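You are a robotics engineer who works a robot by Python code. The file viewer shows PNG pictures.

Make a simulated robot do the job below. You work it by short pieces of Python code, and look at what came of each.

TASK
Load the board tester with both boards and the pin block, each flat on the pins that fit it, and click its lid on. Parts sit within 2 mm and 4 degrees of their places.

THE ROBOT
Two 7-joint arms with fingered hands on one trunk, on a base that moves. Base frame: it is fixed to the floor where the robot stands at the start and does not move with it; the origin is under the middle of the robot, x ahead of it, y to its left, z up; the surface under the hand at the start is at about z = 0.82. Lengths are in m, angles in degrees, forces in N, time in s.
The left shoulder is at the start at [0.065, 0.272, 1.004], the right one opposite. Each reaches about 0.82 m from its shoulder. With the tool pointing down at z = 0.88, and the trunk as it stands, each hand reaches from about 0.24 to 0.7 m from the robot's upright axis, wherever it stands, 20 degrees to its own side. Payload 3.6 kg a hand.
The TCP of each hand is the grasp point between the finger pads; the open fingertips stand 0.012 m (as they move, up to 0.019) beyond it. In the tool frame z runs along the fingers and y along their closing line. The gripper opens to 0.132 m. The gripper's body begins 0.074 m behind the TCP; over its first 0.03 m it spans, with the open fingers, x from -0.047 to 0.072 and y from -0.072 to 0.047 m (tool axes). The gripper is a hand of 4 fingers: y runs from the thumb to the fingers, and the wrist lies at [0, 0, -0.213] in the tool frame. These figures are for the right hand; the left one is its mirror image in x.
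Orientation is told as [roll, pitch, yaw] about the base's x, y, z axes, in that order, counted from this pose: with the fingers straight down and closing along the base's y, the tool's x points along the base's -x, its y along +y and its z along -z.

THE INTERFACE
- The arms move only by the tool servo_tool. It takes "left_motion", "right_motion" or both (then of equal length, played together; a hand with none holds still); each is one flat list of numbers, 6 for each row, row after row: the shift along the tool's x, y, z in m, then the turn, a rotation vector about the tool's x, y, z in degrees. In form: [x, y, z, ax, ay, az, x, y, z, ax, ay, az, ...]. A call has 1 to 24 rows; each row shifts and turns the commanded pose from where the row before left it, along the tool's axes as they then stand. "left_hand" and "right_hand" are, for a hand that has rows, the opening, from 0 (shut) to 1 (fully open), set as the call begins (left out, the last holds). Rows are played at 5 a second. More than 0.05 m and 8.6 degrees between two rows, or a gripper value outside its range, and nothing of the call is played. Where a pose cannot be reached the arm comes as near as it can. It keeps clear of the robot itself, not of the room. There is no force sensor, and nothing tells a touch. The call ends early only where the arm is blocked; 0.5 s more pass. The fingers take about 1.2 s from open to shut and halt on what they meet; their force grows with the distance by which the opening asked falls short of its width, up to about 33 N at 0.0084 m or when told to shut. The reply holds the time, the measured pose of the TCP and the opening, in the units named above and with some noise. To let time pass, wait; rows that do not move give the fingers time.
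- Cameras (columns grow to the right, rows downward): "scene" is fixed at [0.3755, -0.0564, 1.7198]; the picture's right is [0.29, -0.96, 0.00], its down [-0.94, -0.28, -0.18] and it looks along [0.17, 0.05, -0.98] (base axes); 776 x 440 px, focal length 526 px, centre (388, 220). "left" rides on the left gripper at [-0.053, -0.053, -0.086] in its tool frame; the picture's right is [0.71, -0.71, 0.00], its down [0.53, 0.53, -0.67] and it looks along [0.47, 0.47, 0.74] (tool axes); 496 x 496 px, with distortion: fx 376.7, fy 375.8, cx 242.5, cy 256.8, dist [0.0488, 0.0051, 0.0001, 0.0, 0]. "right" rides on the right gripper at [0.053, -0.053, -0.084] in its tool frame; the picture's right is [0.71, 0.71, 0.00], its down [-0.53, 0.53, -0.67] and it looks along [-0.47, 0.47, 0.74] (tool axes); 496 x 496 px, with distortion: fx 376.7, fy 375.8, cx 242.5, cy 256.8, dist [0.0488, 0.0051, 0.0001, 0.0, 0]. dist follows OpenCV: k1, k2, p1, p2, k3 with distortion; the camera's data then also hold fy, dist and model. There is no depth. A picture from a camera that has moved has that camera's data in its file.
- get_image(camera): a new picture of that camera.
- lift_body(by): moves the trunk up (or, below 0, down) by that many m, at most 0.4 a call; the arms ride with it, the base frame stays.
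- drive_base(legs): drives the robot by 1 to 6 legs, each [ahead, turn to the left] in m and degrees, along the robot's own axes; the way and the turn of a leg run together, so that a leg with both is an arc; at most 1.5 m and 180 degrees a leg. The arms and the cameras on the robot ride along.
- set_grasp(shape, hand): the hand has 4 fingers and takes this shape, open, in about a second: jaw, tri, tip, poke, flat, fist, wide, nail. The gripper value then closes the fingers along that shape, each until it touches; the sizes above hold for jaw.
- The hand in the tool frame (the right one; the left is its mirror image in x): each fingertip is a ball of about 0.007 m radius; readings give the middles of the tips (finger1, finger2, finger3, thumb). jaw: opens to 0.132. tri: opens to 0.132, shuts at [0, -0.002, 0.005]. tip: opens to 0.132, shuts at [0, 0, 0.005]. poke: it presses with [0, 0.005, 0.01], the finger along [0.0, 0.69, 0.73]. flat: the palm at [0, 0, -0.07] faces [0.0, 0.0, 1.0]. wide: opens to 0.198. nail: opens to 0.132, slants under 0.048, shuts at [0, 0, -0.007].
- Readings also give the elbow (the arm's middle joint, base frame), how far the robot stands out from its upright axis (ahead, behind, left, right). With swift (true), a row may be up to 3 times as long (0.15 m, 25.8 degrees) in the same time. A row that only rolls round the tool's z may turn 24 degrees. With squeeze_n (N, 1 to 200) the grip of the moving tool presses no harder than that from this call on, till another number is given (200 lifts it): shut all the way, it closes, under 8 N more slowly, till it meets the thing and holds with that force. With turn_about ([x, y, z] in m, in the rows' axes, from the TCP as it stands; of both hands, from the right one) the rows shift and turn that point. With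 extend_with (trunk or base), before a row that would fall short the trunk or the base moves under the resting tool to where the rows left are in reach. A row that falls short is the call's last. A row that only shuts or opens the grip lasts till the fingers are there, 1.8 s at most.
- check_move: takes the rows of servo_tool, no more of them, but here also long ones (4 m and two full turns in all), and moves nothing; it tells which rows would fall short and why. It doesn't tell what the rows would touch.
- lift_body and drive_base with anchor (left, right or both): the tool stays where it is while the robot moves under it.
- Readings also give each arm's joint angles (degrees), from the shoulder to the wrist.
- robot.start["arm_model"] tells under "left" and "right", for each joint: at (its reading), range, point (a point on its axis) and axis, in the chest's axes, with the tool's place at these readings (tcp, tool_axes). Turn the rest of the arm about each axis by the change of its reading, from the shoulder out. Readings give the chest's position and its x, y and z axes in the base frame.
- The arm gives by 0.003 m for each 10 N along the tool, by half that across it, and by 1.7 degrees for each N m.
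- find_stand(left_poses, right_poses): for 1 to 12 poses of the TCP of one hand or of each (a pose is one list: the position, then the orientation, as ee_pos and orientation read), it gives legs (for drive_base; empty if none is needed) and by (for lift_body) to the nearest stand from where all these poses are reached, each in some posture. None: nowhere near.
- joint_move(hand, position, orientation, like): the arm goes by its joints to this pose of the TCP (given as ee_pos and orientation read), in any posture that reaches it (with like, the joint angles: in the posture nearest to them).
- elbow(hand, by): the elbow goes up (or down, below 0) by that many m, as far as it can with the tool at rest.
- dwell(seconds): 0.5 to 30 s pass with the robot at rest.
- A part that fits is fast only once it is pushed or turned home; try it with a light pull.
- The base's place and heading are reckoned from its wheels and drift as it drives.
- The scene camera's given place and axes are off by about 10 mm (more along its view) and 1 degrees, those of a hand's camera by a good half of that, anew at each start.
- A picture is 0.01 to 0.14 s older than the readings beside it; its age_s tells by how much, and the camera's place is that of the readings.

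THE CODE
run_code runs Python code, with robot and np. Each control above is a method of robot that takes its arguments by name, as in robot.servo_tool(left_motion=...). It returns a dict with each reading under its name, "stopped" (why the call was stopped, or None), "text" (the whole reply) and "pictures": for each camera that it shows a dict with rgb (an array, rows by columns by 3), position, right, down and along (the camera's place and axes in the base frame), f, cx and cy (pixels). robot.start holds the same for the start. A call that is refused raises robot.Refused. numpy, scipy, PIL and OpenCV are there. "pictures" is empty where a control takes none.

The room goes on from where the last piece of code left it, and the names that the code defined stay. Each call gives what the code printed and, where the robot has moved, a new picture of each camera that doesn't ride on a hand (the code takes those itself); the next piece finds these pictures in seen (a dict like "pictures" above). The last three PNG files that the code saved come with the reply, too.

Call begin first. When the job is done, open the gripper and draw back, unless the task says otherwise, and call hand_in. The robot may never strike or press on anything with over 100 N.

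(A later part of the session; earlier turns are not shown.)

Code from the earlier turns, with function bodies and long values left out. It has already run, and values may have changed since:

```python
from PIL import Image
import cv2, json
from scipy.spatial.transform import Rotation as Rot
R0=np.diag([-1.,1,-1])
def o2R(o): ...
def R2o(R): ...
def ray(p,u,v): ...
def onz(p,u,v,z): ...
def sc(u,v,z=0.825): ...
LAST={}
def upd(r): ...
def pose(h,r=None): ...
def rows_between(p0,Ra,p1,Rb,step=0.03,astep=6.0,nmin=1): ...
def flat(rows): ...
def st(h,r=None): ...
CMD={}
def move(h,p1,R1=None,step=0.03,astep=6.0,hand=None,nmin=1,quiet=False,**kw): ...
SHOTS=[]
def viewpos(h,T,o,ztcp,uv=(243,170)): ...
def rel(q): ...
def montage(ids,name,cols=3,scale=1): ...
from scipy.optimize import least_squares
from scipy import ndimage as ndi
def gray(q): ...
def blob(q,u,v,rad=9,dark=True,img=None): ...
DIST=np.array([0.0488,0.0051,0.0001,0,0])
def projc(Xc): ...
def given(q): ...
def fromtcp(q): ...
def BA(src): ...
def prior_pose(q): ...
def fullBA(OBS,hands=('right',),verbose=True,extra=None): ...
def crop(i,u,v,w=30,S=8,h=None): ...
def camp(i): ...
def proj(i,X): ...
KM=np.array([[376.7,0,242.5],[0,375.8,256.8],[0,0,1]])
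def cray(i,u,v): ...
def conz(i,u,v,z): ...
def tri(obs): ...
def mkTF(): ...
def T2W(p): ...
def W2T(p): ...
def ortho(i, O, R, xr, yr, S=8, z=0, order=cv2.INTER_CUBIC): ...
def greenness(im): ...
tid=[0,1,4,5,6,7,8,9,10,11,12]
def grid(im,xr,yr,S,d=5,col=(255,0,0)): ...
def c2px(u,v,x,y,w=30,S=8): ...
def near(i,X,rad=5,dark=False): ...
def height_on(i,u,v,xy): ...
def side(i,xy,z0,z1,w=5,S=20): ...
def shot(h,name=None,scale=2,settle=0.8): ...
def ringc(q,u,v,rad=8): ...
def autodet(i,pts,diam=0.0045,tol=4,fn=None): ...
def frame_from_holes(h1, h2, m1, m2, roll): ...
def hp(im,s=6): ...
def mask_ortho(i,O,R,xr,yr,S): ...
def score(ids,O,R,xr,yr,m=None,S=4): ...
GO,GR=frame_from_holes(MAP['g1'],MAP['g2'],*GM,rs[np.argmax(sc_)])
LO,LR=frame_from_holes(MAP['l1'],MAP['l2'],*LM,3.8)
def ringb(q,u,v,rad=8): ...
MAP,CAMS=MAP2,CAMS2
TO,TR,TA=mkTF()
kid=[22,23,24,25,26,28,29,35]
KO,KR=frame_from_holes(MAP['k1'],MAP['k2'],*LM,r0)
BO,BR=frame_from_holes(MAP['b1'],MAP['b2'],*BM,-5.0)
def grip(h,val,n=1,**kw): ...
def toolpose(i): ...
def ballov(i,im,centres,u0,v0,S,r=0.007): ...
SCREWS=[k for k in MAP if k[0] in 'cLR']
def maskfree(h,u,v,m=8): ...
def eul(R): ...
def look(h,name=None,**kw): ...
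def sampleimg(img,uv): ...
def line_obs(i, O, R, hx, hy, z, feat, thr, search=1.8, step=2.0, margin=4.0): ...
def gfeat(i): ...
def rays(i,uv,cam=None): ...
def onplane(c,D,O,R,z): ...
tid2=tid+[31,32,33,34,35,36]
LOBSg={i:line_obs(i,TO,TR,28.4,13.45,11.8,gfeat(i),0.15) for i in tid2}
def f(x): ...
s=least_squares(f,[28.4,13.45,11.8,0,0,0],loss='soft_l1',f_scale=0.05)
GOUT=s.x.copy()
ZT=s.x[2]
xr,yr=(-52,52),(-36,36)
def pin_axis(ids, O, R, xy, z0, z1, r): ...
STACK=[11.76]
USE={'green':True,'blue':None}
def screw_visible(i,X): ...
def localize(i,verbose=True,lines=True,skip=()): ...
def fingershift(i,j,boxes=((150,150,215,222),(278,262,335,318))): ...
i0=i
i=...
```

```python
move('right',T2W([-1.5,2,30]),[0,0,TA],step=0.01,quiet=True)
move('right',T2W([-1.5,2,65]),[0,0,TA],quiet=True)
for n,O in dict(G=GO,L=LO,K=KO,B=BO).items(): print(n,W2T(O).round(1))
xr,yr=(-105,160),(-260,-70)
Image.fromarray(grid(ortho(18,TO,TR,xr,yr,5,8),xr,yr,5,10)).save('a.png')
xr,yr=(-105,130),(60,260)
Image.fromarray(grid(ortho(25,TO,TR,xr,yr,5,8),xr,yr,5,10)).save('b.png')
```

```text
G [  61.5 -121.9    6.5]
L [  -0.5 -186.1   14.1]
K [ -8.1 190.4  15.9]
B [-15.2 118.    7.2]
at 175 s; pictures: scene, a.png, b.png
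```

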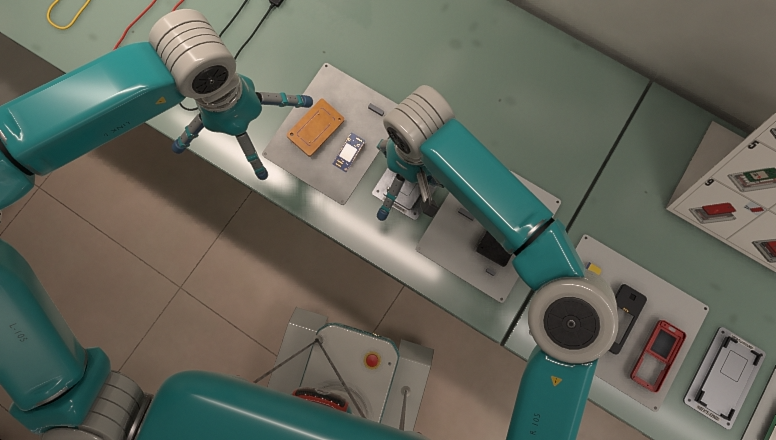

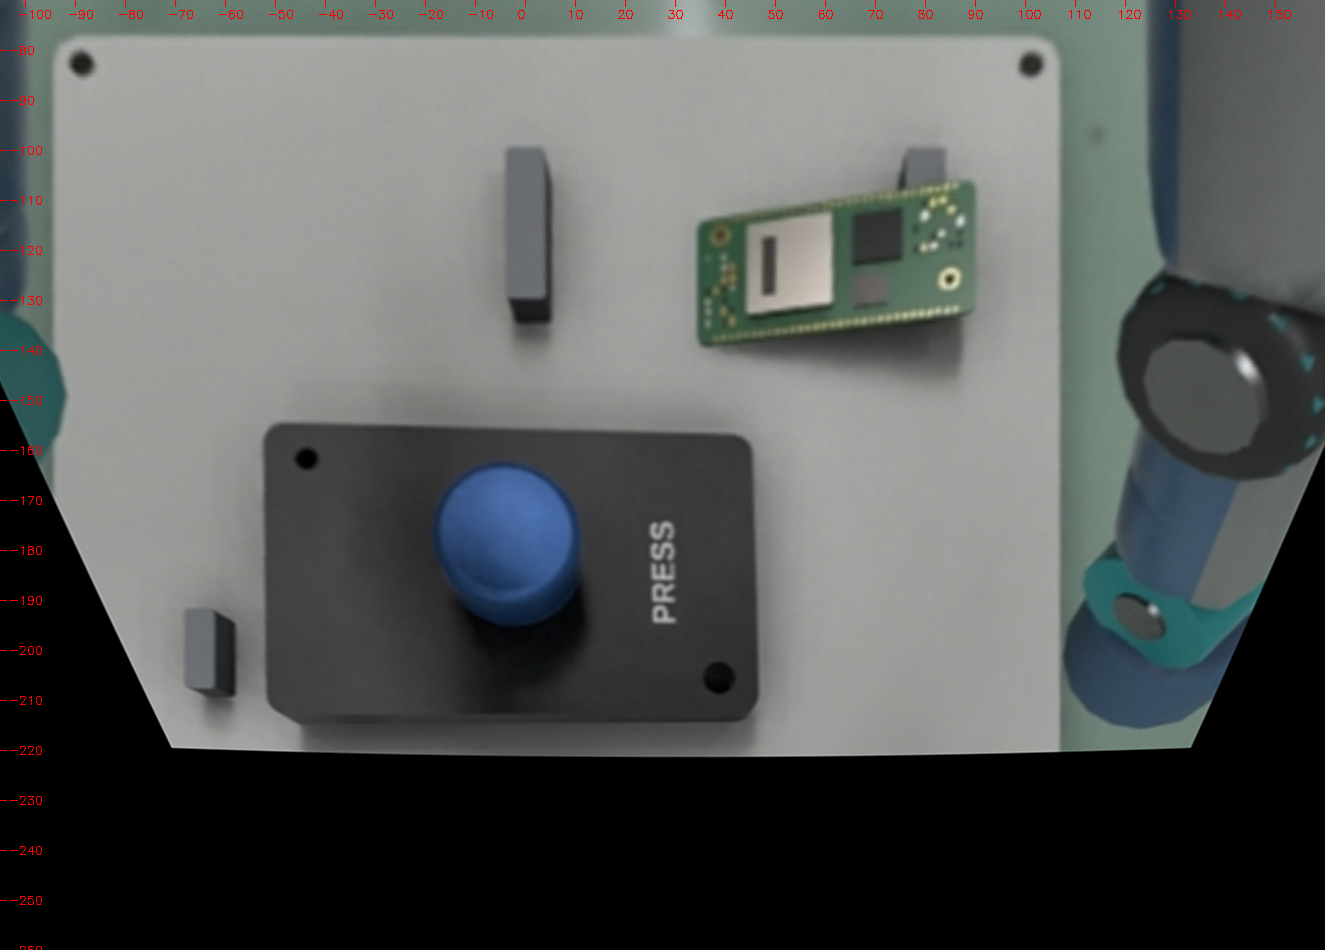

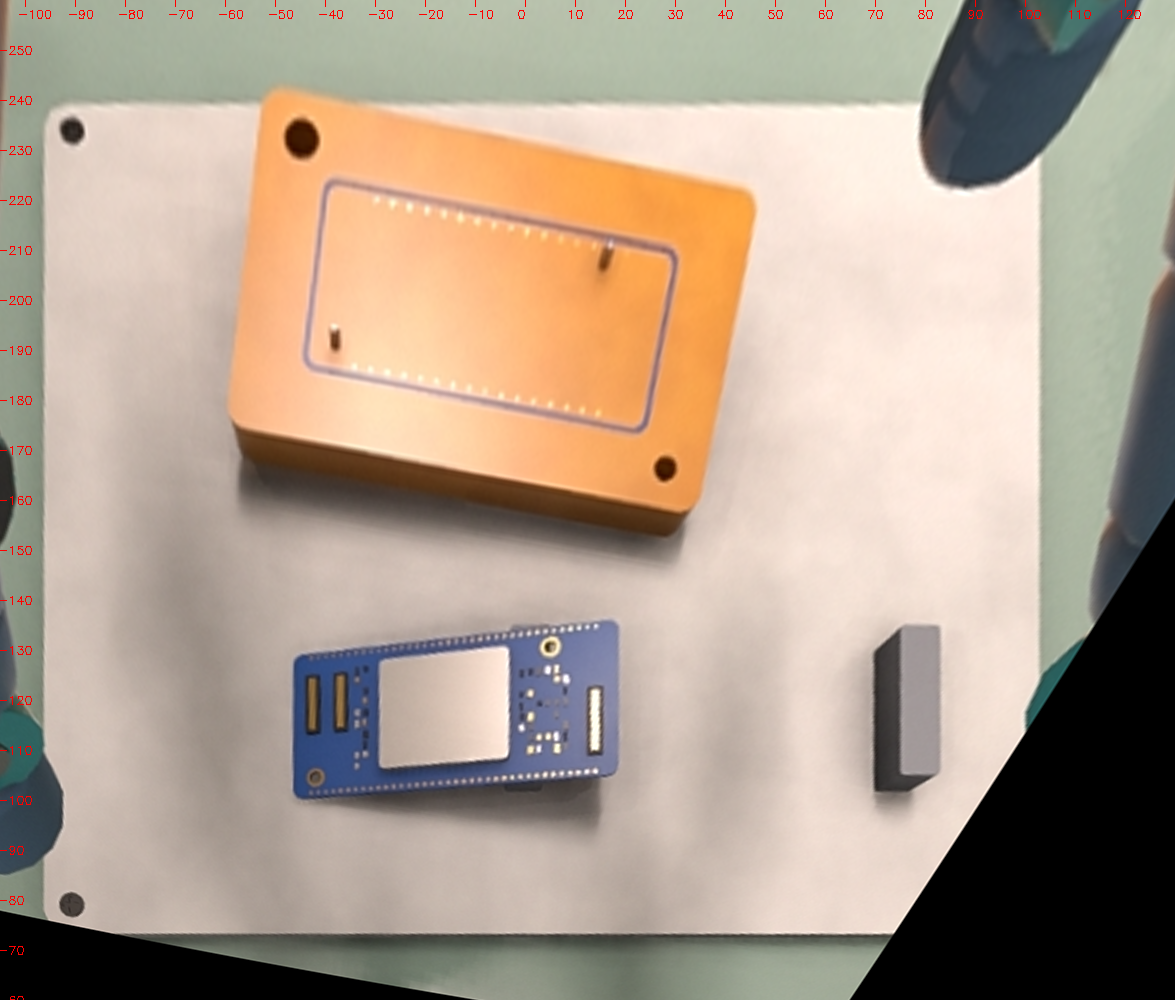

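```python
OFF={'right':np.array([0.9,-1.3,2.9])/1000,'left':np.array([0,0.5,2.0])/1000}
def goT(h,p,o=(0,0,0),**kw):
    R=TR@Rot.from_euler('xyz',o,degrees=True).as_matrix()@R0
    return move(h,T2W(p)-OFF[h],R,quiet=True,**kw)
def lookT(h,name=None,gain=0.6,**kw):
    i=look(h,name,**kw); OFF[h]=OFF[h]*(1-gain)+gain*(toolpose(i)[0]-CMD[h][0]); return i
goT('right',[62.5,-121.9,62]); grip('right',0.29,3)
i=lookT('right',lines=False)
goT('right',[62.5,-121.9,28])
i=lookT('right','a.png',lines=False)
goT('right',[62.5,-121.9,14],step=0.008)
i=lookT('right','b.png',lines=False)
```

```text
right grip 0.29 gap 0.0372 tips [[0.0907, 0.0002, -0.0042], [-0.0002, 0.0257, -0.0056], [-0.0911, -0.0003, -0.0049], [0.0002, -0.0261, -0.0084]] None
shot 58
  drop Lfr 2.37
  loc 58 {'Rfl': 0.07, 'c2': 0.06} lines 0  d mm [ 0.12  0.75 -0.56] [ 0.02  0.02 -0.01]
  tool in T [  61.9  -120.72   60.99] [-0.01  0.03 -0.15] | minus cmd [ 0.63 -0.01  1.89] tips [ -0.2  25.7  -5.6   0.2 -26.1  -8.4]
shot 59
  loc 59 {'Rfl': 0.1, 'c2': 0.09} lines 0  d mm [-0.17 -0.35  0.52] [ 0.03  0.02 -0.04]
  tool in T [  62.48 -121.89   28.31] [ 0.01  0.01 -0.14] | minus cmd [ 0.73 -0.51  2.61] tips [ -0.2  25.7  -5.6   0.2 -26.1  -8.4]
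shot 60
  loc 60 {'Rfl': 0.0} lines 0  d mm [-0.01  0.04  0.02] [ 0. -0.  0.]
  tool in T [  63.4  -122.89   14.35] [ 0.    0.01 -0.17] | minus cmd [ 1.34 -1.71  2.83] tips [ -0.2  25.7  -5.6   0.2 -26.1  -8.4]
at 181 s; pictures: scene, a.png, b.png
```

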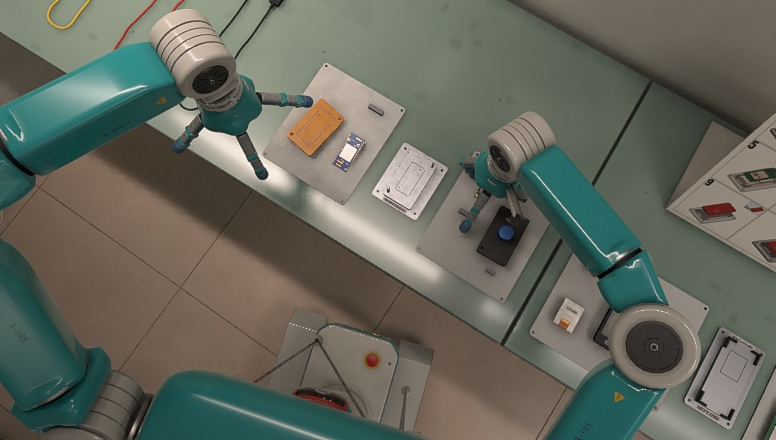

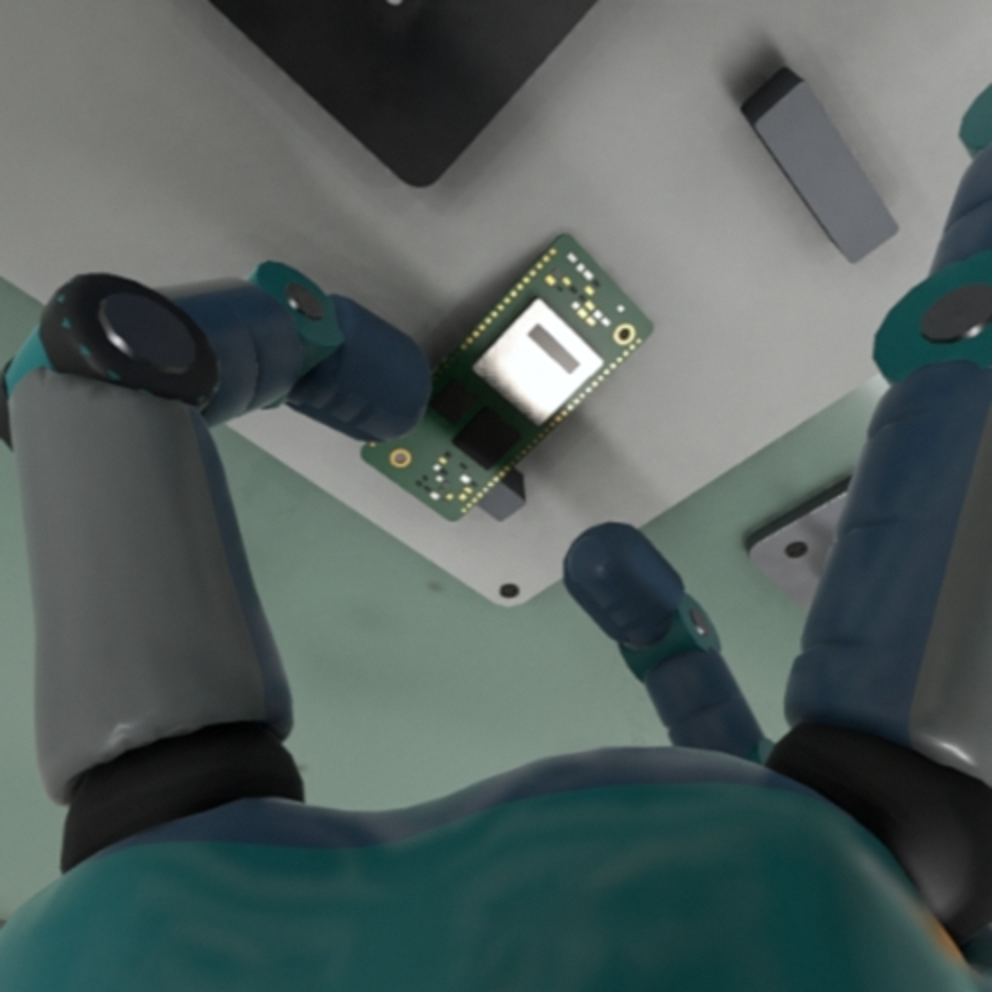

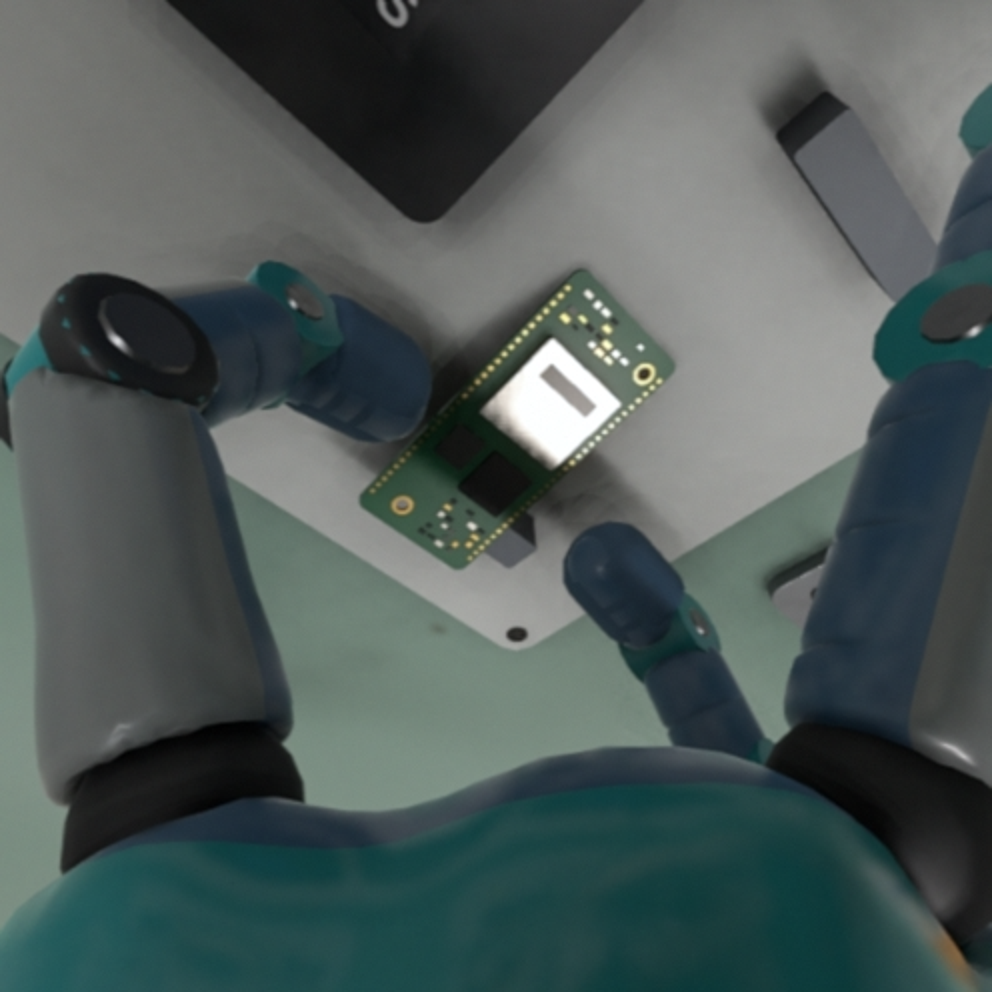

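```python
def orthof(img,i,O,R,xr,yr,S,z=0):
    xs=np.arange(xr[0],xr[1],1/S); ys=np.arange(yr[0],yr[1],1/S); X,Y=np.meshgrid(xs,ys)
    uv=proj(i,O+np.c_[X.ravel(),Y.ravel(),np.full(X.size,z)]@R.T/1000).astype(np.float32)
    return cv2.remap(img.astype(np.float32),uv[:,0].reshape(X.shape),uv[:,1].reshape(X.shape),cv2.INTER_CUBIC)
class Part:
    def __init__(s,name,hx,hy,patches,feat,S=8):
        s.name=name; s.xr=(-hx-6,hx+6); s.yr=(-hy-6,hy+6); s.S=S; s.patches=patches; s.feat=feat; s.hx=hx; s.hy=hy
    def view(s,i,O,R): return orthof(s.feat(i),i,O,R,s.xr,s.yr,s.S)
    def learn(s,ids,O,R): s.T=np.mean([s.view(i,O,R) for i in ids],0).astype(np.float32)
    def match(s,i,O,R,search,thr=0.75):
        V=s.view(i,O,R); S=s.S; out=[]; k=int(search*S)
        for (x,y,wx,wy) in s.patches:
            a=int(round((x-wx-s.xr[0])*S)); b=int(round((y-wy-s.yr[0])*S)); w=int(2*wx*S); h=int(2*wy*S)
            if a-k<0 or b-k<0: continue
            C=cv2.matchTemplate(V[b-k:b+h+k,a-k:a+w+k],s.T[b:b+h,a:a+w],cv2.TM_CCOEFF_NORMED)
            r,c=np.unravel_index(C.argmax(),C.shape)
            if C[r,c]<thr or r in(0,C.shape[0]-1) or c in(0,C.shape[1]-1): continue
            g=np.array([C[r,c+1]-C[r,c-1],C[r+1,c]-C[r-1,c]])/2
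            hxy=(C[r+1,c+1]+C[r-1,c-1]-C[r+1,c-1]-C[r-1,c+1])/4
            H=-np.array([[C[r,c+1]+C[r,c-1]-2*C[r,c],hxy],[hxy,C[r+1,c]+C[r-1,c]-2*C[r,c]]])
            ev,E=np.linalg.eigh(H)
            if ev[0]<=1e-5: continue
            d=(np.array([c-k,r-k])+np.clip(np.linalg.solve(H,g),-1,1))/S
            W=np.diag(np.minimum(np.sqrt(ev*S*S/(1.03-C[r,c]))*4,30))@E.T
            out.append((np.array([x,y]),proj(i,O+R@np.array([x+d[0],y+d[1],0])/1000)[0],W,C[r,c]))
        return out
    def fit(s,ids,O,R,searches=(1.5,0.7,0.5),verbose=True,thr=0.75,tilt_sd=5,z_sd=5):
        ids=np.atleast_1d(ids); Op,Rp=O.copy(),R.copy()
        for se in searches:
            M={i:s.match(i,O,R,se,thr) for i in ids}; M={i:m for i,m in M.items() if m}
            n=sum(map(len,M.values()))
            if n<2: print('too few patches',n); return None
            pre={i:(rays(i,[o[1] for o in m]),np.array([o[0] for o in m]),np.array([o[2] for o in m])) for i,m in M.items()}
            def f(x):
                O2=O+x[:3]; R2=Rot.from_rotvec(x[3:]).as_matrix()@R; r=[]
                for i,((c,D),P,W) in pre.items(): r.append(np.einsum('nij,nj->ni',W,onplane(c,D,O2,R2,0)[:,:2]-P).ravel())
                r.append(Rp.T@(O2-Op)*1000/[5,5,z_sd]); r.append(np.degrees(Rot.from_matrix(Rp.T@R2).as_rotvec())/[tilt_sd,tilt_sd,5])
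                return np.concatenate(r)
            so=least_squares(f,np.zeros(6),x_scale=[.001]*3+[.02]*3,loss='soft_l1',f_scale=1)
            so=least_squares(f,so.x,x_scale=[.001]*3+[.02]*3,loss='cauchy',f_scale=1.5)
            O=O+so.x[:3]; R=Rot.from_rotvec(so.x[3:]).as_matrix()@R
        sd=np.sqrt(np.diag(np.linalg.inv(so.jac.T@so.jac))); s.last=M; s.res=so.fun
        if verbose: print('  ',s.name,'n',n,'med',np.median(abs(so.fun[:-6])).round(2),'T',W2T(O).round(2),eul(TR.T@R).round(2),'sd',(sd[:3]*1000).round(2),np.degrees(sd[3:]).round(2))
        return O,R
    def show(s,i,O,R,name,holes=(),S=14):
        im=ortho(i,O,R,s.xr,s.yr,S).copy()
        px=lambda x,y:(int(round((x-s.xr[0])*S)),int(round((s.yr[1]-y)*S)))
        cv2.rectangle(im,px(-s.hx,s.hy),px(s.hx,-s.hy),(255,0,255),1)
        for x,y,r in holes: cv2.circle(im,px(x,y),int(r*S),(255,0,0),1)
        for o in getattr(s,'last',{}).get(i,[]): cv2.circle(im,px(*o[0]),2,(0,255,255),-1)
        if name: Image.fromarray(im).save(name)
        return im
def redlog(i): return np.log(SHOTS[i]['rgb'][...,0].astype(float)+15)
gp=[(-23,9,2.6,2.6),(23,-6,2.8,2.8)]+[(x,sg*11.6,2.4,1.1) for sg in(1,-1) for x in (-23.5,-18.5,-13.5,-8.5,-3.5,1.5,6.5,11.5,16.5,20,23.5)]+[(-22,1.5,2.6,3),(-24,-3,2.8,2.6),(-21.5,-8,2.4,2.4),(-25.3,-7,1.6,3),(-25.6,4.4,1.6,1.6),(20,8,3,2.4),(23.5,6,2.8,2.8),(19,1.5,3.2,2.4),(24,1.5,2.2,2.2)]
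GREEN=Part('green',28,13,gp,redlog)
GM=((-22.98,8.98),(22.96,-6.02))
GO,GR=frame_from_holes(MAP['g1'],MAP['g2'],*GM,3.9)
GREEN.learn([13,14,15,16,17,18,19,21,2],GO,GR)
GH=[(-23,9,2.05),(23,-6,2.05)]
for j in [2,13,14,17,19,21,59,60]: GREEN.fit(j,GO,GR)
GREEN.show(60,*GREEN.fit(60,GO,GR),'a.png',GH);
```

```text
green n 26 med 0.61 T [  61.74 -121.63    6.25] [ -0.17 -12.6   -0.23] sd [0.07 0.04 0.14] [0.14 0.2  0.08]
   green n 32 med 0.52 T [  61.96 -122.09    5.66] [ -0.   -13.68   0.02] sd [0.13 0.03 0.3 ] [0.44 0.43 0.14]
   green n 32 med 0.53 T [  61.51 -121.95    6.23] [  0.39 -12.13   0.02] sd [0.02 0.04 0.11] [0.22 0.19 0.07]
   green n 30 med 0.64 T [  61.45 -121.79    6.65] [  0.03 -12.16  -0.12] sd [0.02 0.07 0.13] [0.15 0.13 0.08]
   green n 29 med 0.81 T [  61.51 -121.79    6.78] [  0.04 -12.    -0.05] sd [0.08 0.09 0.24] [0.21 0.14 0.07]
   green n 32 med 0.52 T [  61.49 -121.78    6.72] [ -0.81 -12.12  -0.19] sd [0.03 0.02 0.11] [0.3  0.25 0.08]
   green n 24 med 0.69 T [  61.39 -122.01    6.83] [ -0.43 -12.29  -0.14] sd [0.06 0.05 0.15] [0.21 0.23 0.08]
   green n 28 med 0.57 T [  61.42 -121.92    6.62] [ -0.07 -12.29  -0.2 ] sd [0.05 0.04 0.09] [0.13 0.16 0.08]
   green n 28 med 0.57 T [  61.42 -121.92    6.62] [ -0.07 -12.29  -0.2 ] sd [0.05 0.04 0.09] [0.13 0.16 0.08]
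at 181 s; pictures: a.png
```

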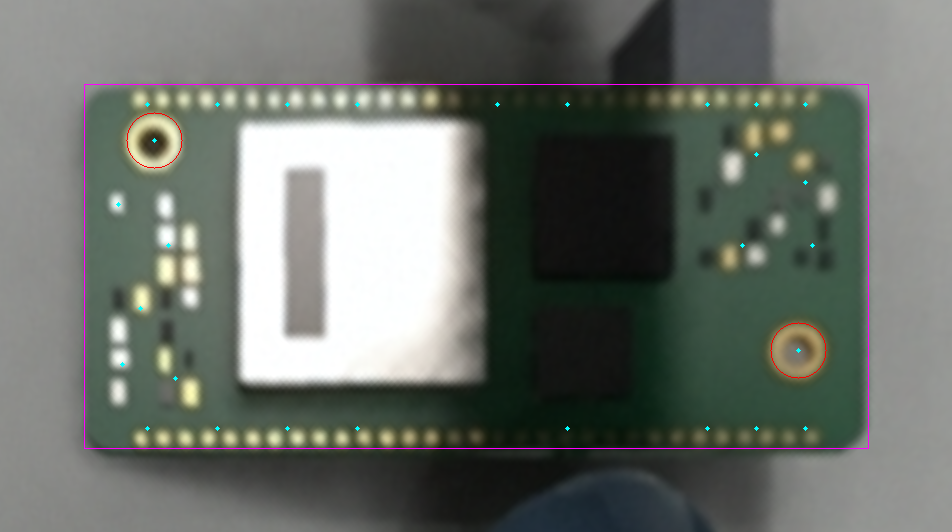

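```python
goT('right',[62.5,-121.9,3.3],step=0.004)
i=lookT('right',lines=False); GREEN.fit(i,GO,GR)
grip('right',0.225,3)
i=lookT('right','a.png',lines=False,gain=0); GREEN.fit(i,GO,GR)
```

```text
shot 61
  drop Rfl 2.53
  loc 61 {'c2': 0.01} lines 0  d mm [-0.53 -0.14 -2.34] [-0.01  0.01  0.01]
  tool in T [  62.93 -122.55    0.78] [-0.05  0.02 -0.16] | minus cmd [ 1.34 -1.97  0.17] tips [ -0.2  25.7  -5.6   0.2 -26.1  -8.4]
   green n 16 med 1.09 T [  60.85 -123.49    7.09] [ -2.71 -13.57  -0.95] sd [0.07 0.07 0.12] [0.2  0.27 0.15]
right grip 0.225 gap 0.0302 tips [[0.094, 0.0001, -0.0081], [0.0, 0.0243, -0.0058], [-0.0944, -0.0001, -0.0081], [0.0003, -0.0218, -0.0068]] None
shot 62
  loc 62 {'Rfl': 0.01} lines 0  d mm [-0.3   0.12 -0.24] [-0.    0.01  0.01]
  tool in T [  63.09 -122.21    3.  ] [-0.04  0.01 -0.16] | minus cmd [ 1.58 -1.69  2.39] tips [  0.1  22.5  -6.3   0.3 -21.8  -6.8]
   green n 27 med 0.59 T [  60.39 -121.4     5.95] [  0.02 -11.86  -0.64] sd [0.05 0.04 0.08] [0.12 0.14 0.07]
at 185 s; pictures: scene, a.png
```

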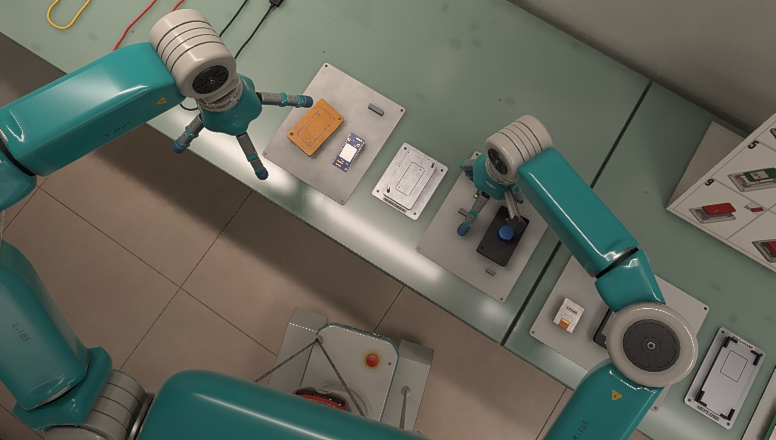

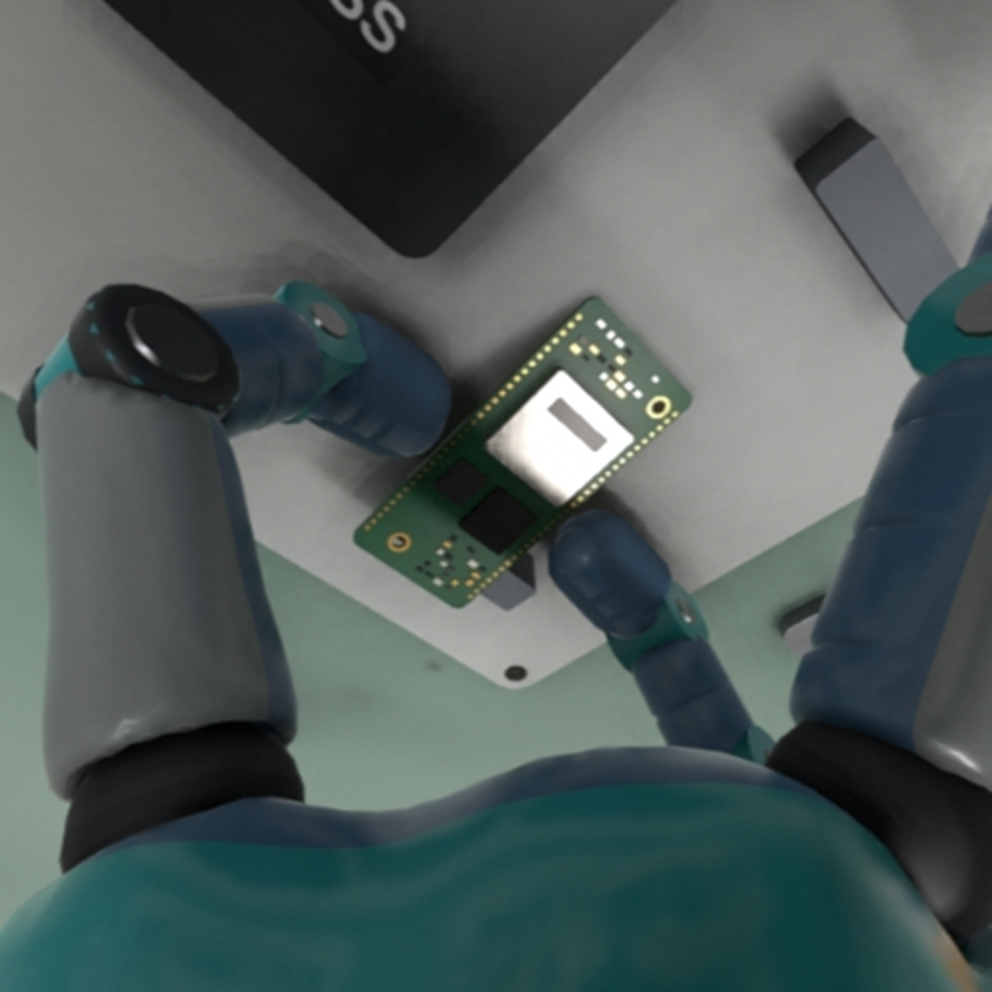

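```python
localize(61,lines=False,skip=('c2',)); print(W2T(toolpose(61)[0])); GREEN.fit(61,GO,GR)
def inhand(i,O,R):
    p,Rt=toolpose(i); Rv=Rt@R0.T   # level tool frame: x ahead, y left, z up
    return Rv.T@(O-p)*1000,Rv.T@R
for j in (61,62):
    a,b=inhand(j,*GREEN.fit(j,GO,GR,verbose=False)); print(a.round(2),eul(b).round(2))
Image.fromarray(np.hstack([crop(61,260,240,90,5),crop(62,260,240,90,5)])).save('a.png')
```

```text
loc 61 {'Rfl': 0.01} lines 0  d mm [-0.28  0.12 -0.21] [-0.    0.01  0.01]
[  63.11247396 -122.20626203    2.92413815]
   green n 27 med 0.68 T [  61.9  -121.4     6.09] [ 1.000e-02 -1.229e+01 -1.900e-01] sd [0.05 0.04 0.09] [0.13 0.14 0.08]
[-1.22  0.8   3.17] [  0.05 -12.3   -0.04]
[-2.69  0.8   2.95] [  0.06 -11.87  -0.49]
at 185 s; pictures: a.png
```

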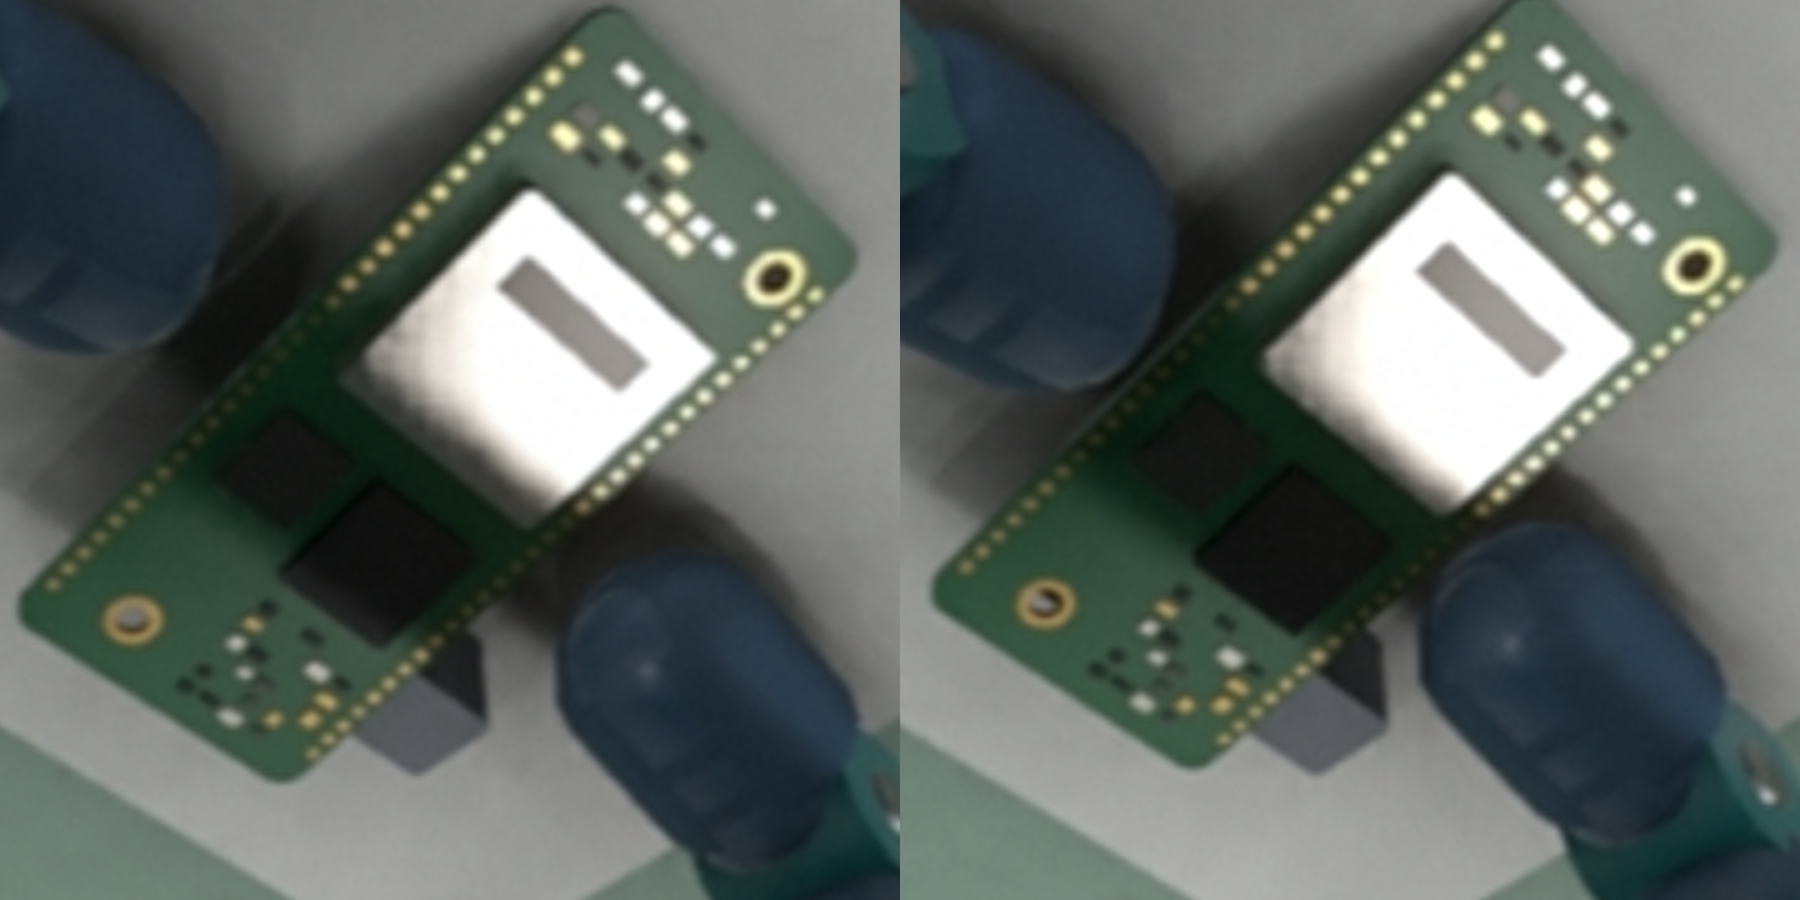

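```python
GOc,GRc=GREEN.fit(62,GO,GR)
grip('right',0.0,1,squeeze_n=5)
i=lookT('right','a.png',lines=False,gain=0,skip=('c2',)); r=GREEN.fit(i,GOc,GRc,(3,1.5,.7,.5))
if r: a,b=inhand(i,*r); print(a.round(2),eul(b).round(2)); GREEN.show(i,*r,'b.png',GH)
print(LAST['right_finger_gap'])
```

```text
green n 27 med 0.59 T [  60.39 -121.4     5.95] [  0.02 -11.86  -0.64] sd [0.05 0.04 0.08] [0.12 0.14 0.07]
right grip 0.0 gap 0.0222 tips [[0.0902, 0.0009, -0.0044], [-0.0005, 0.016, -0.0083], [-0.0896, 0.0, -0.0033], [-0.0008, -0.0169, -0.0079]] None
shot 63
  loc 63 {'Rfl': 0.0} lines 0  d mm [-0.07 -0.04 -0.11] [-0.  0.  0.]
  tool in T [  62.18 -122.81    4.82] [-0.03  0.18 -0.12] | minus cmd [ 0.55 -2.03  4.21] tips [ -0.4  16.1  -7.    0.8 -17.4  -6.5]
   green n 25 med 0.64 T [  59.93 -123.49    6.73] [ -0.06 -11.17  -0.14] sd [0.07 0.05 0.12] [0.16 0.19 0.09]
[-2.25 -0.69  1.91] [ -0.03 -11.35  -0.02]
0.0208
at 187 s; pictures: scene, a.png, b.png
```

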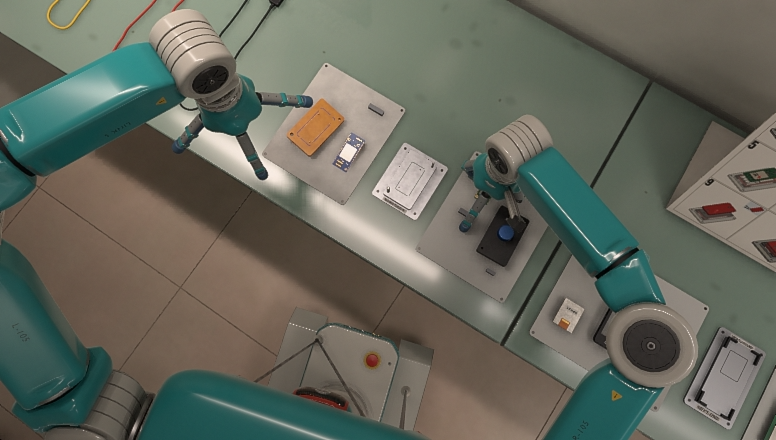

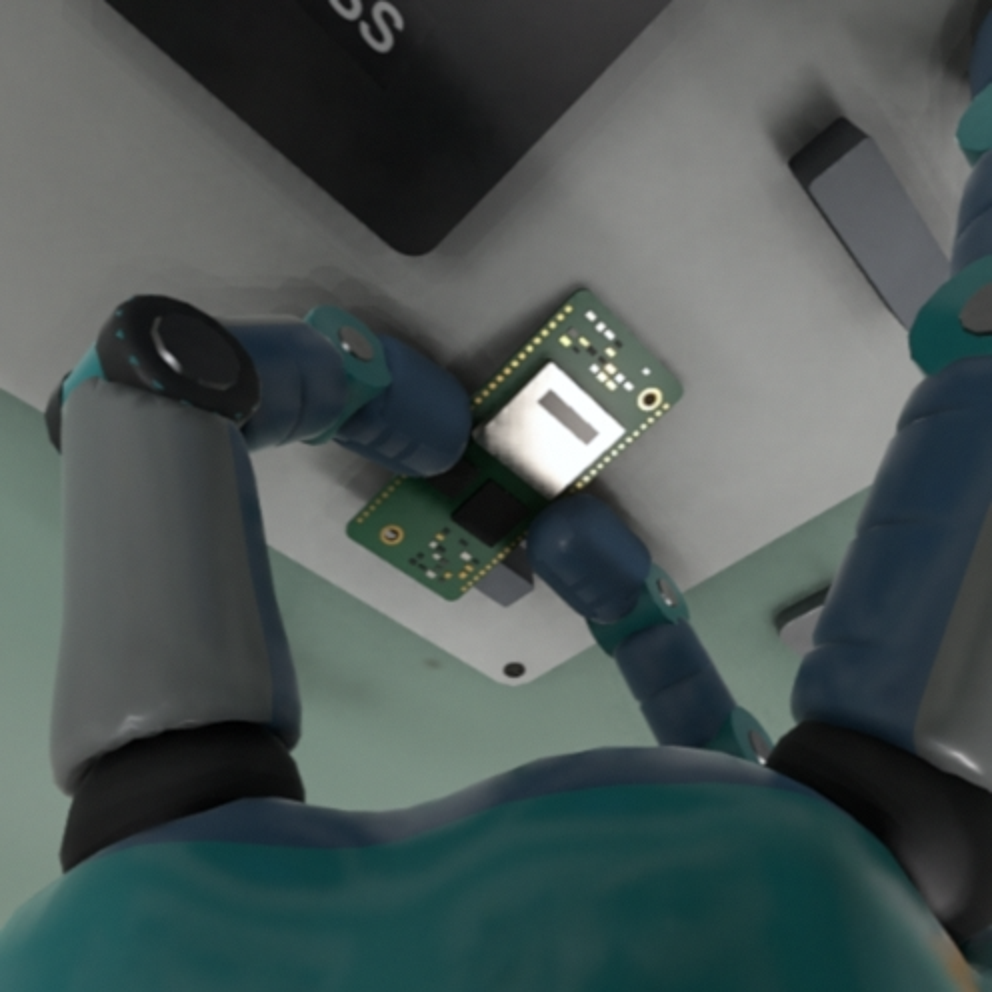

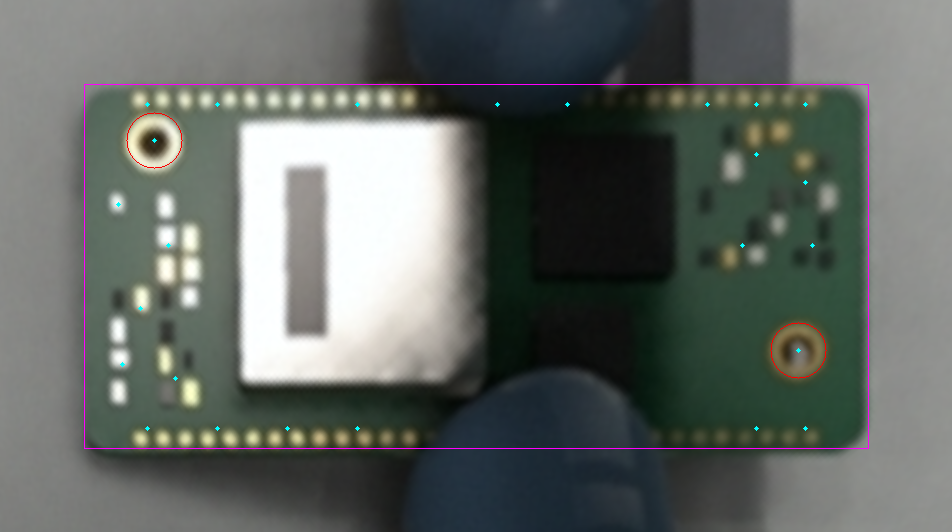

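```python
IH={}
def part_from_hand(i,ih):
    p,Rt=toolpose(i); Rv=Rt@R0.T; return p+Rv@ih[0]/1000,Rv@ih[1]
def track(P,i,searches=(3,1.5,.7,.5),name=None,holes=(),**kw):
    r=P.fit(i,*part_from_hand(i,IH[P.name]),searches,**kw)
    if r:
        IH[P.name]=inhand(i,*r); print('   in hand',IH[P.name][0].round(2),eul(IH[P.name][1]).round(2),'gap',SHOTS[i]['gap'])
        if name: P.show(i,*r,name,holes)
    return r
IH['green']=inhand(i,*r)
goT('right',[62.5,-122.2,8],step=0.003)
i=lookT('right','a.png',lines=False,gain=0,skip=('c2',)); r=track(GREEN,i,name='b.png',holes=GH)
```

```text
shot 64
  loc 64 {'Rfl': 0.01} lines 0  d mm [ 0.53 -0.03  0.56] [ 0.01 -0.02 -0.01]
  tool in T [  62.03 -122.13    9.62] [-0.04  0.03 -0.2 ] | minus cmd [ 0.81 -1.48  2.8 ] tips [ -0.7  14.2  -7.7   0.  -15.1  -8.2]
   green n 23 med 0.9 T [  59.96 -121.71   12.01] [ 0.54  0.24 -0.22] sd [0.08 0.06 0.14] [0.13 0.16 0.09]
   in hand [-2.07  0.41  2.39] [ 0.58  0.2  -0.02] gap 0.0177
at 189 s; pictures: scene, a.png, b.png
```

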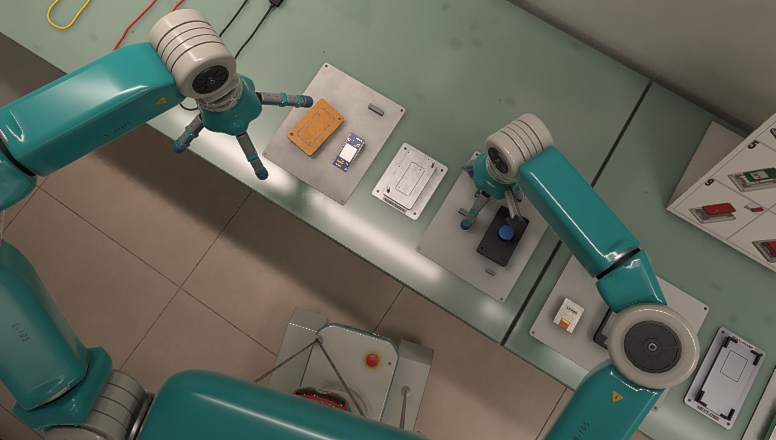

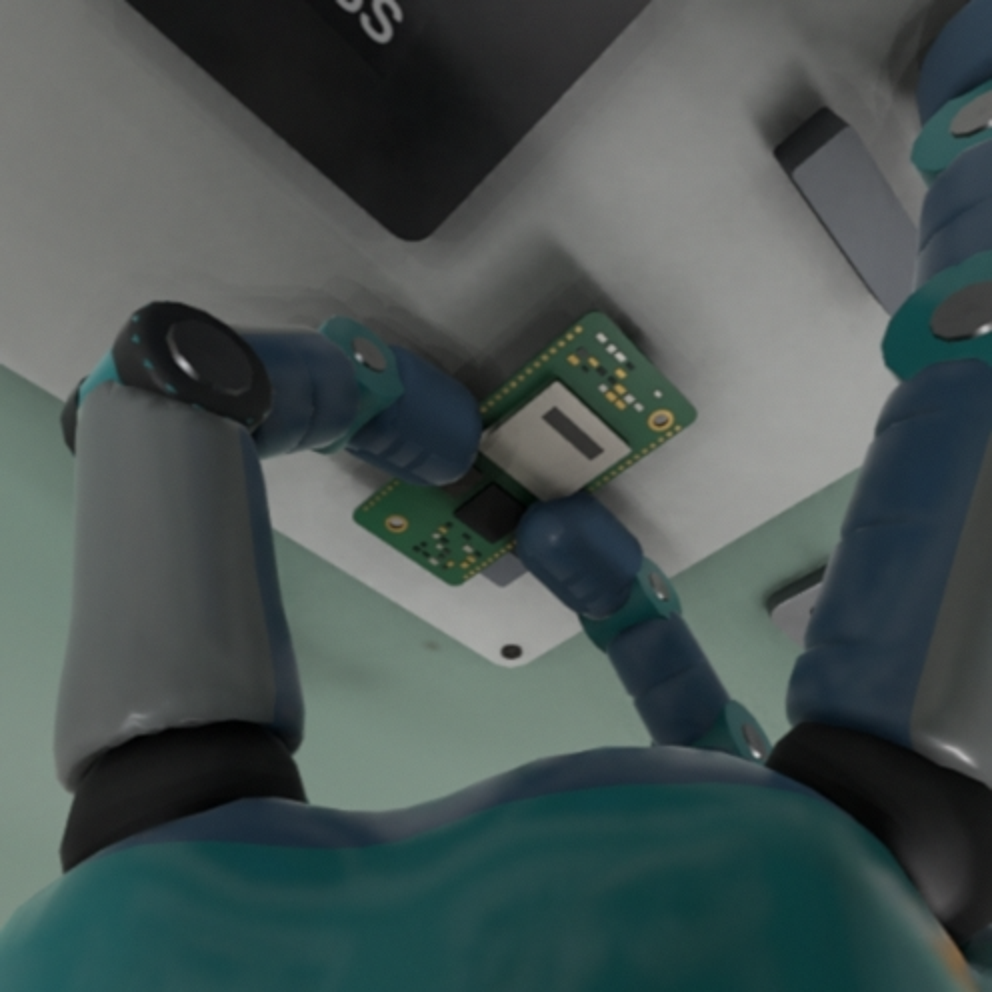

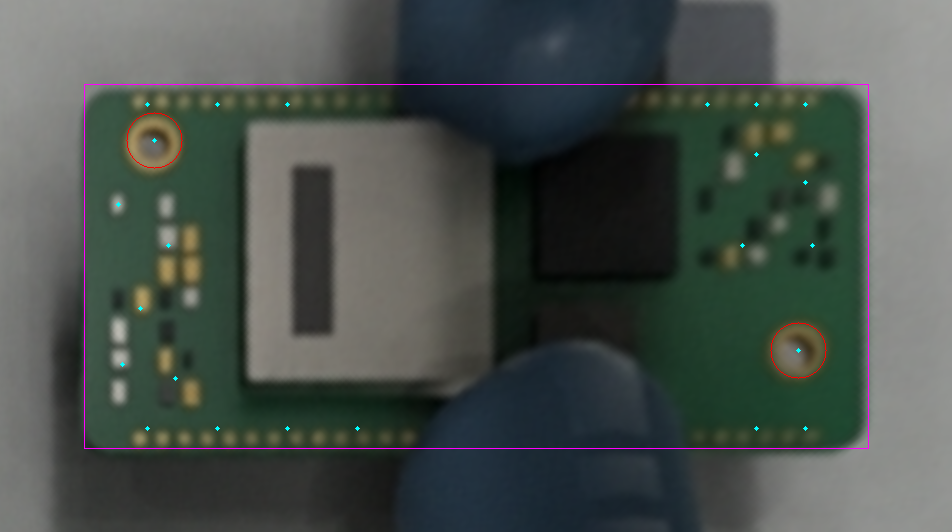

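```python
goT('right',[62.5,-122.2,58],step=0.008)
i=lookT('right',lines=False,gain=0); r=track(GREEN,i)
goT('right',[2,-0.4,58],step=0.015)
i=lookT('right','a.png'); r=track(GREEN,i,name='b.png',holes=GH)
```

```text
shot 65
  loc 65 {'c2': 0.01} lines 0  d mm [-0.25  0.14  0.  ] [0.   0.01 0.01]
  tool in T [  61.85 -121.16   59.02] [-0.04  0.03 -0.15] | minus cmd [ 0.89 -0.5   2.2 ] tips [  0.   12.6  -8.1   0.3 -13.4  -7.2]
   green n 23 med 1.07 T [  59.83 -120.     61.12] [ 0.41  0.28 -0.29] sd [0.09 0.07 0.15] [0.15 0.17 0.09]
   in hand [-2.02  1.15  2.11] [ 0.45  0.25 -0.14] gap 0.016
shot 66
  drop c2 1.92
  loc 66 {'Lfr': 0.06} lines 45 0.012 d mm [ 0.07  0.47 -0.55] [ 0.01 -0.01  0.05]
  tool in T [ 1.03 -0.62 58.24] [-0.05  0.05 -0.13] | minus cmd [ 0.25 -1.64  1.42] tips [ -0.4  12.5  -7.3   0.3 -13.4  -7.2]
   green n 23 med 1.08 T [-0.25  0.07 60.04] [ 0.77  0.14 -0.19] sd [0.09 0.07 0.15] [0.14 0.19 0.1 ]
   in hand [-1.28  0.69  1.81] [ 0.82  0.09 -0.06] gap 0.0143
at 195 s; pictures: scene, a.png, b.png
```

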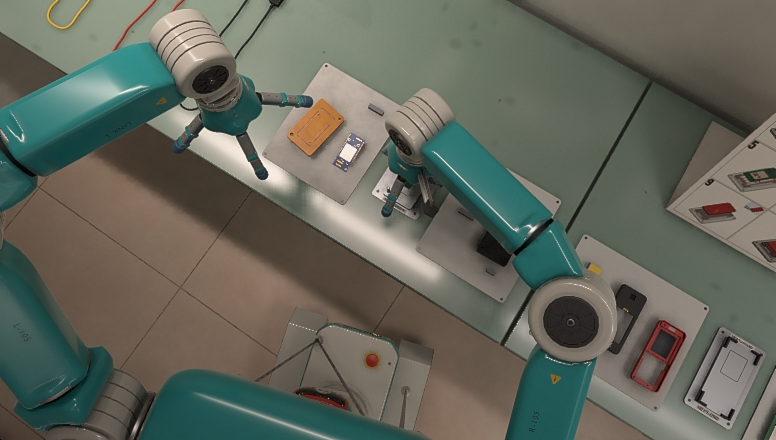

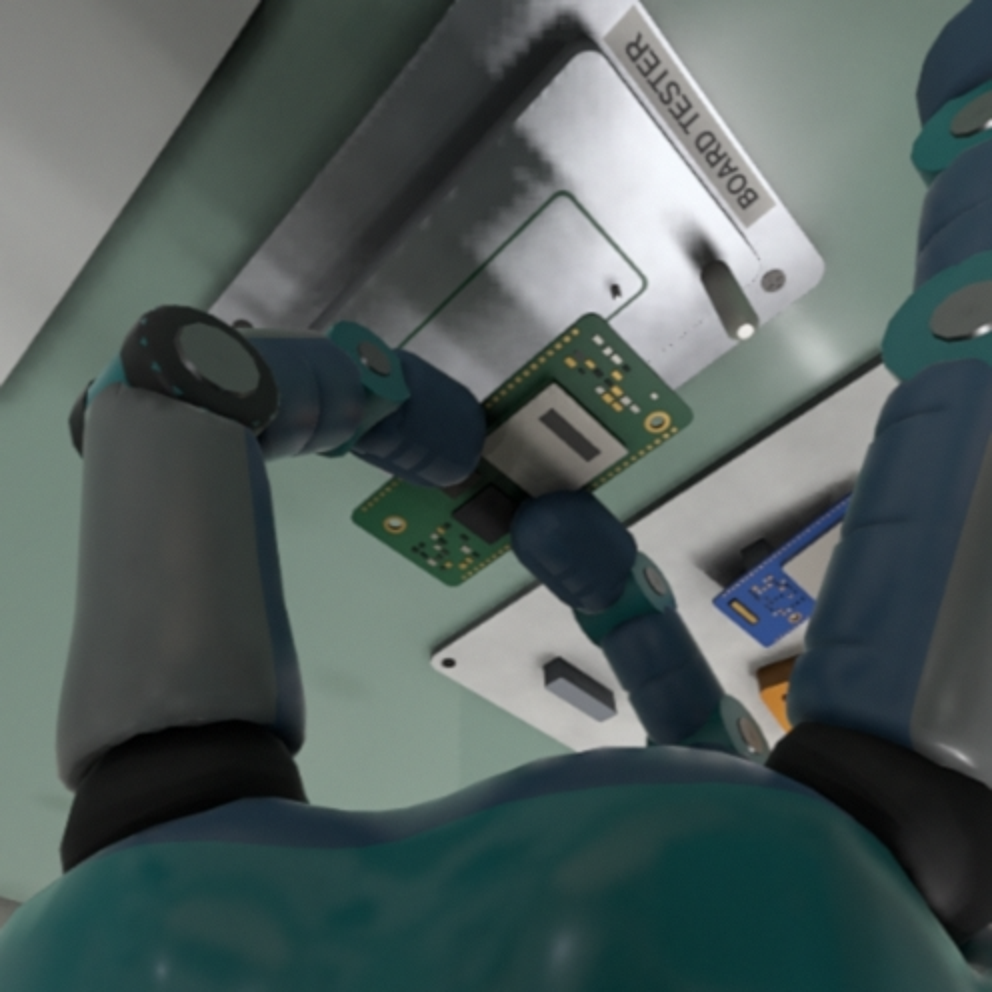

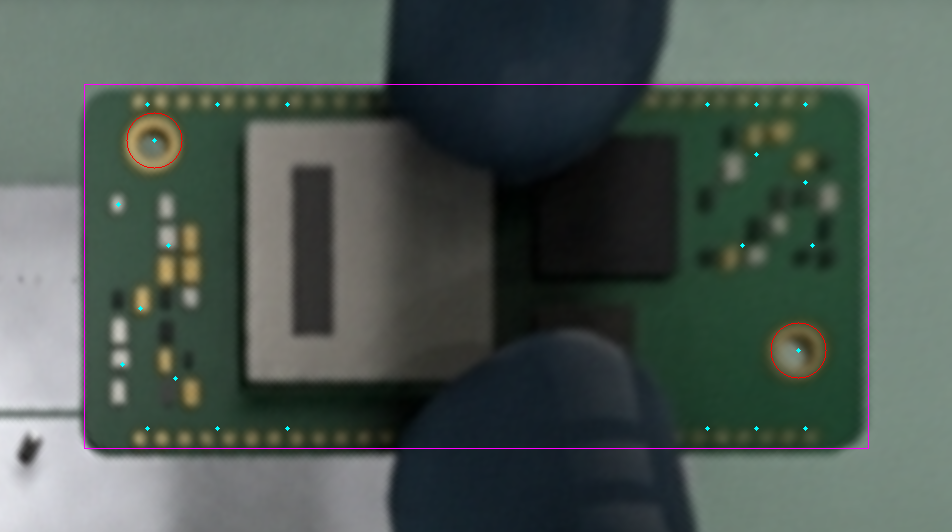

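```python
goT('right',[1.3,-0.7,19],step=0.012)
i=lookT('right','a.png',skip=('c2',)); r=track(GREEN,i,name='b.png',holes=GH)
```

```text
shot 67
  drop c3 7.22
  drop Lfr 1.9
  loc 67 {} lines 31 0.028 d mm [-1.86  0.23  0.68] [-0.01 -0.01  0.07]
  tool in T [-0.67 -0.19 19.57] [-0.07  0.02 -0.09] | minus cmd [-1.12 -0.65  1.9 ] tips [ -0.4  12.5  -7.3   0.3 -13.4  -7.2]
   green n 23 med 0.99 T [-1.97  0.48 21.41] [ 0.77  0.16 -0.14] sd [0.09 0.06 0.15] [0.14 0.18 0.1 ]
   in hand [-1.3   0.67  1.84] [ 0.84  0.14 -0.05] gap 0.0143
at 197 s; pictures: scene, a.png, b.png
```

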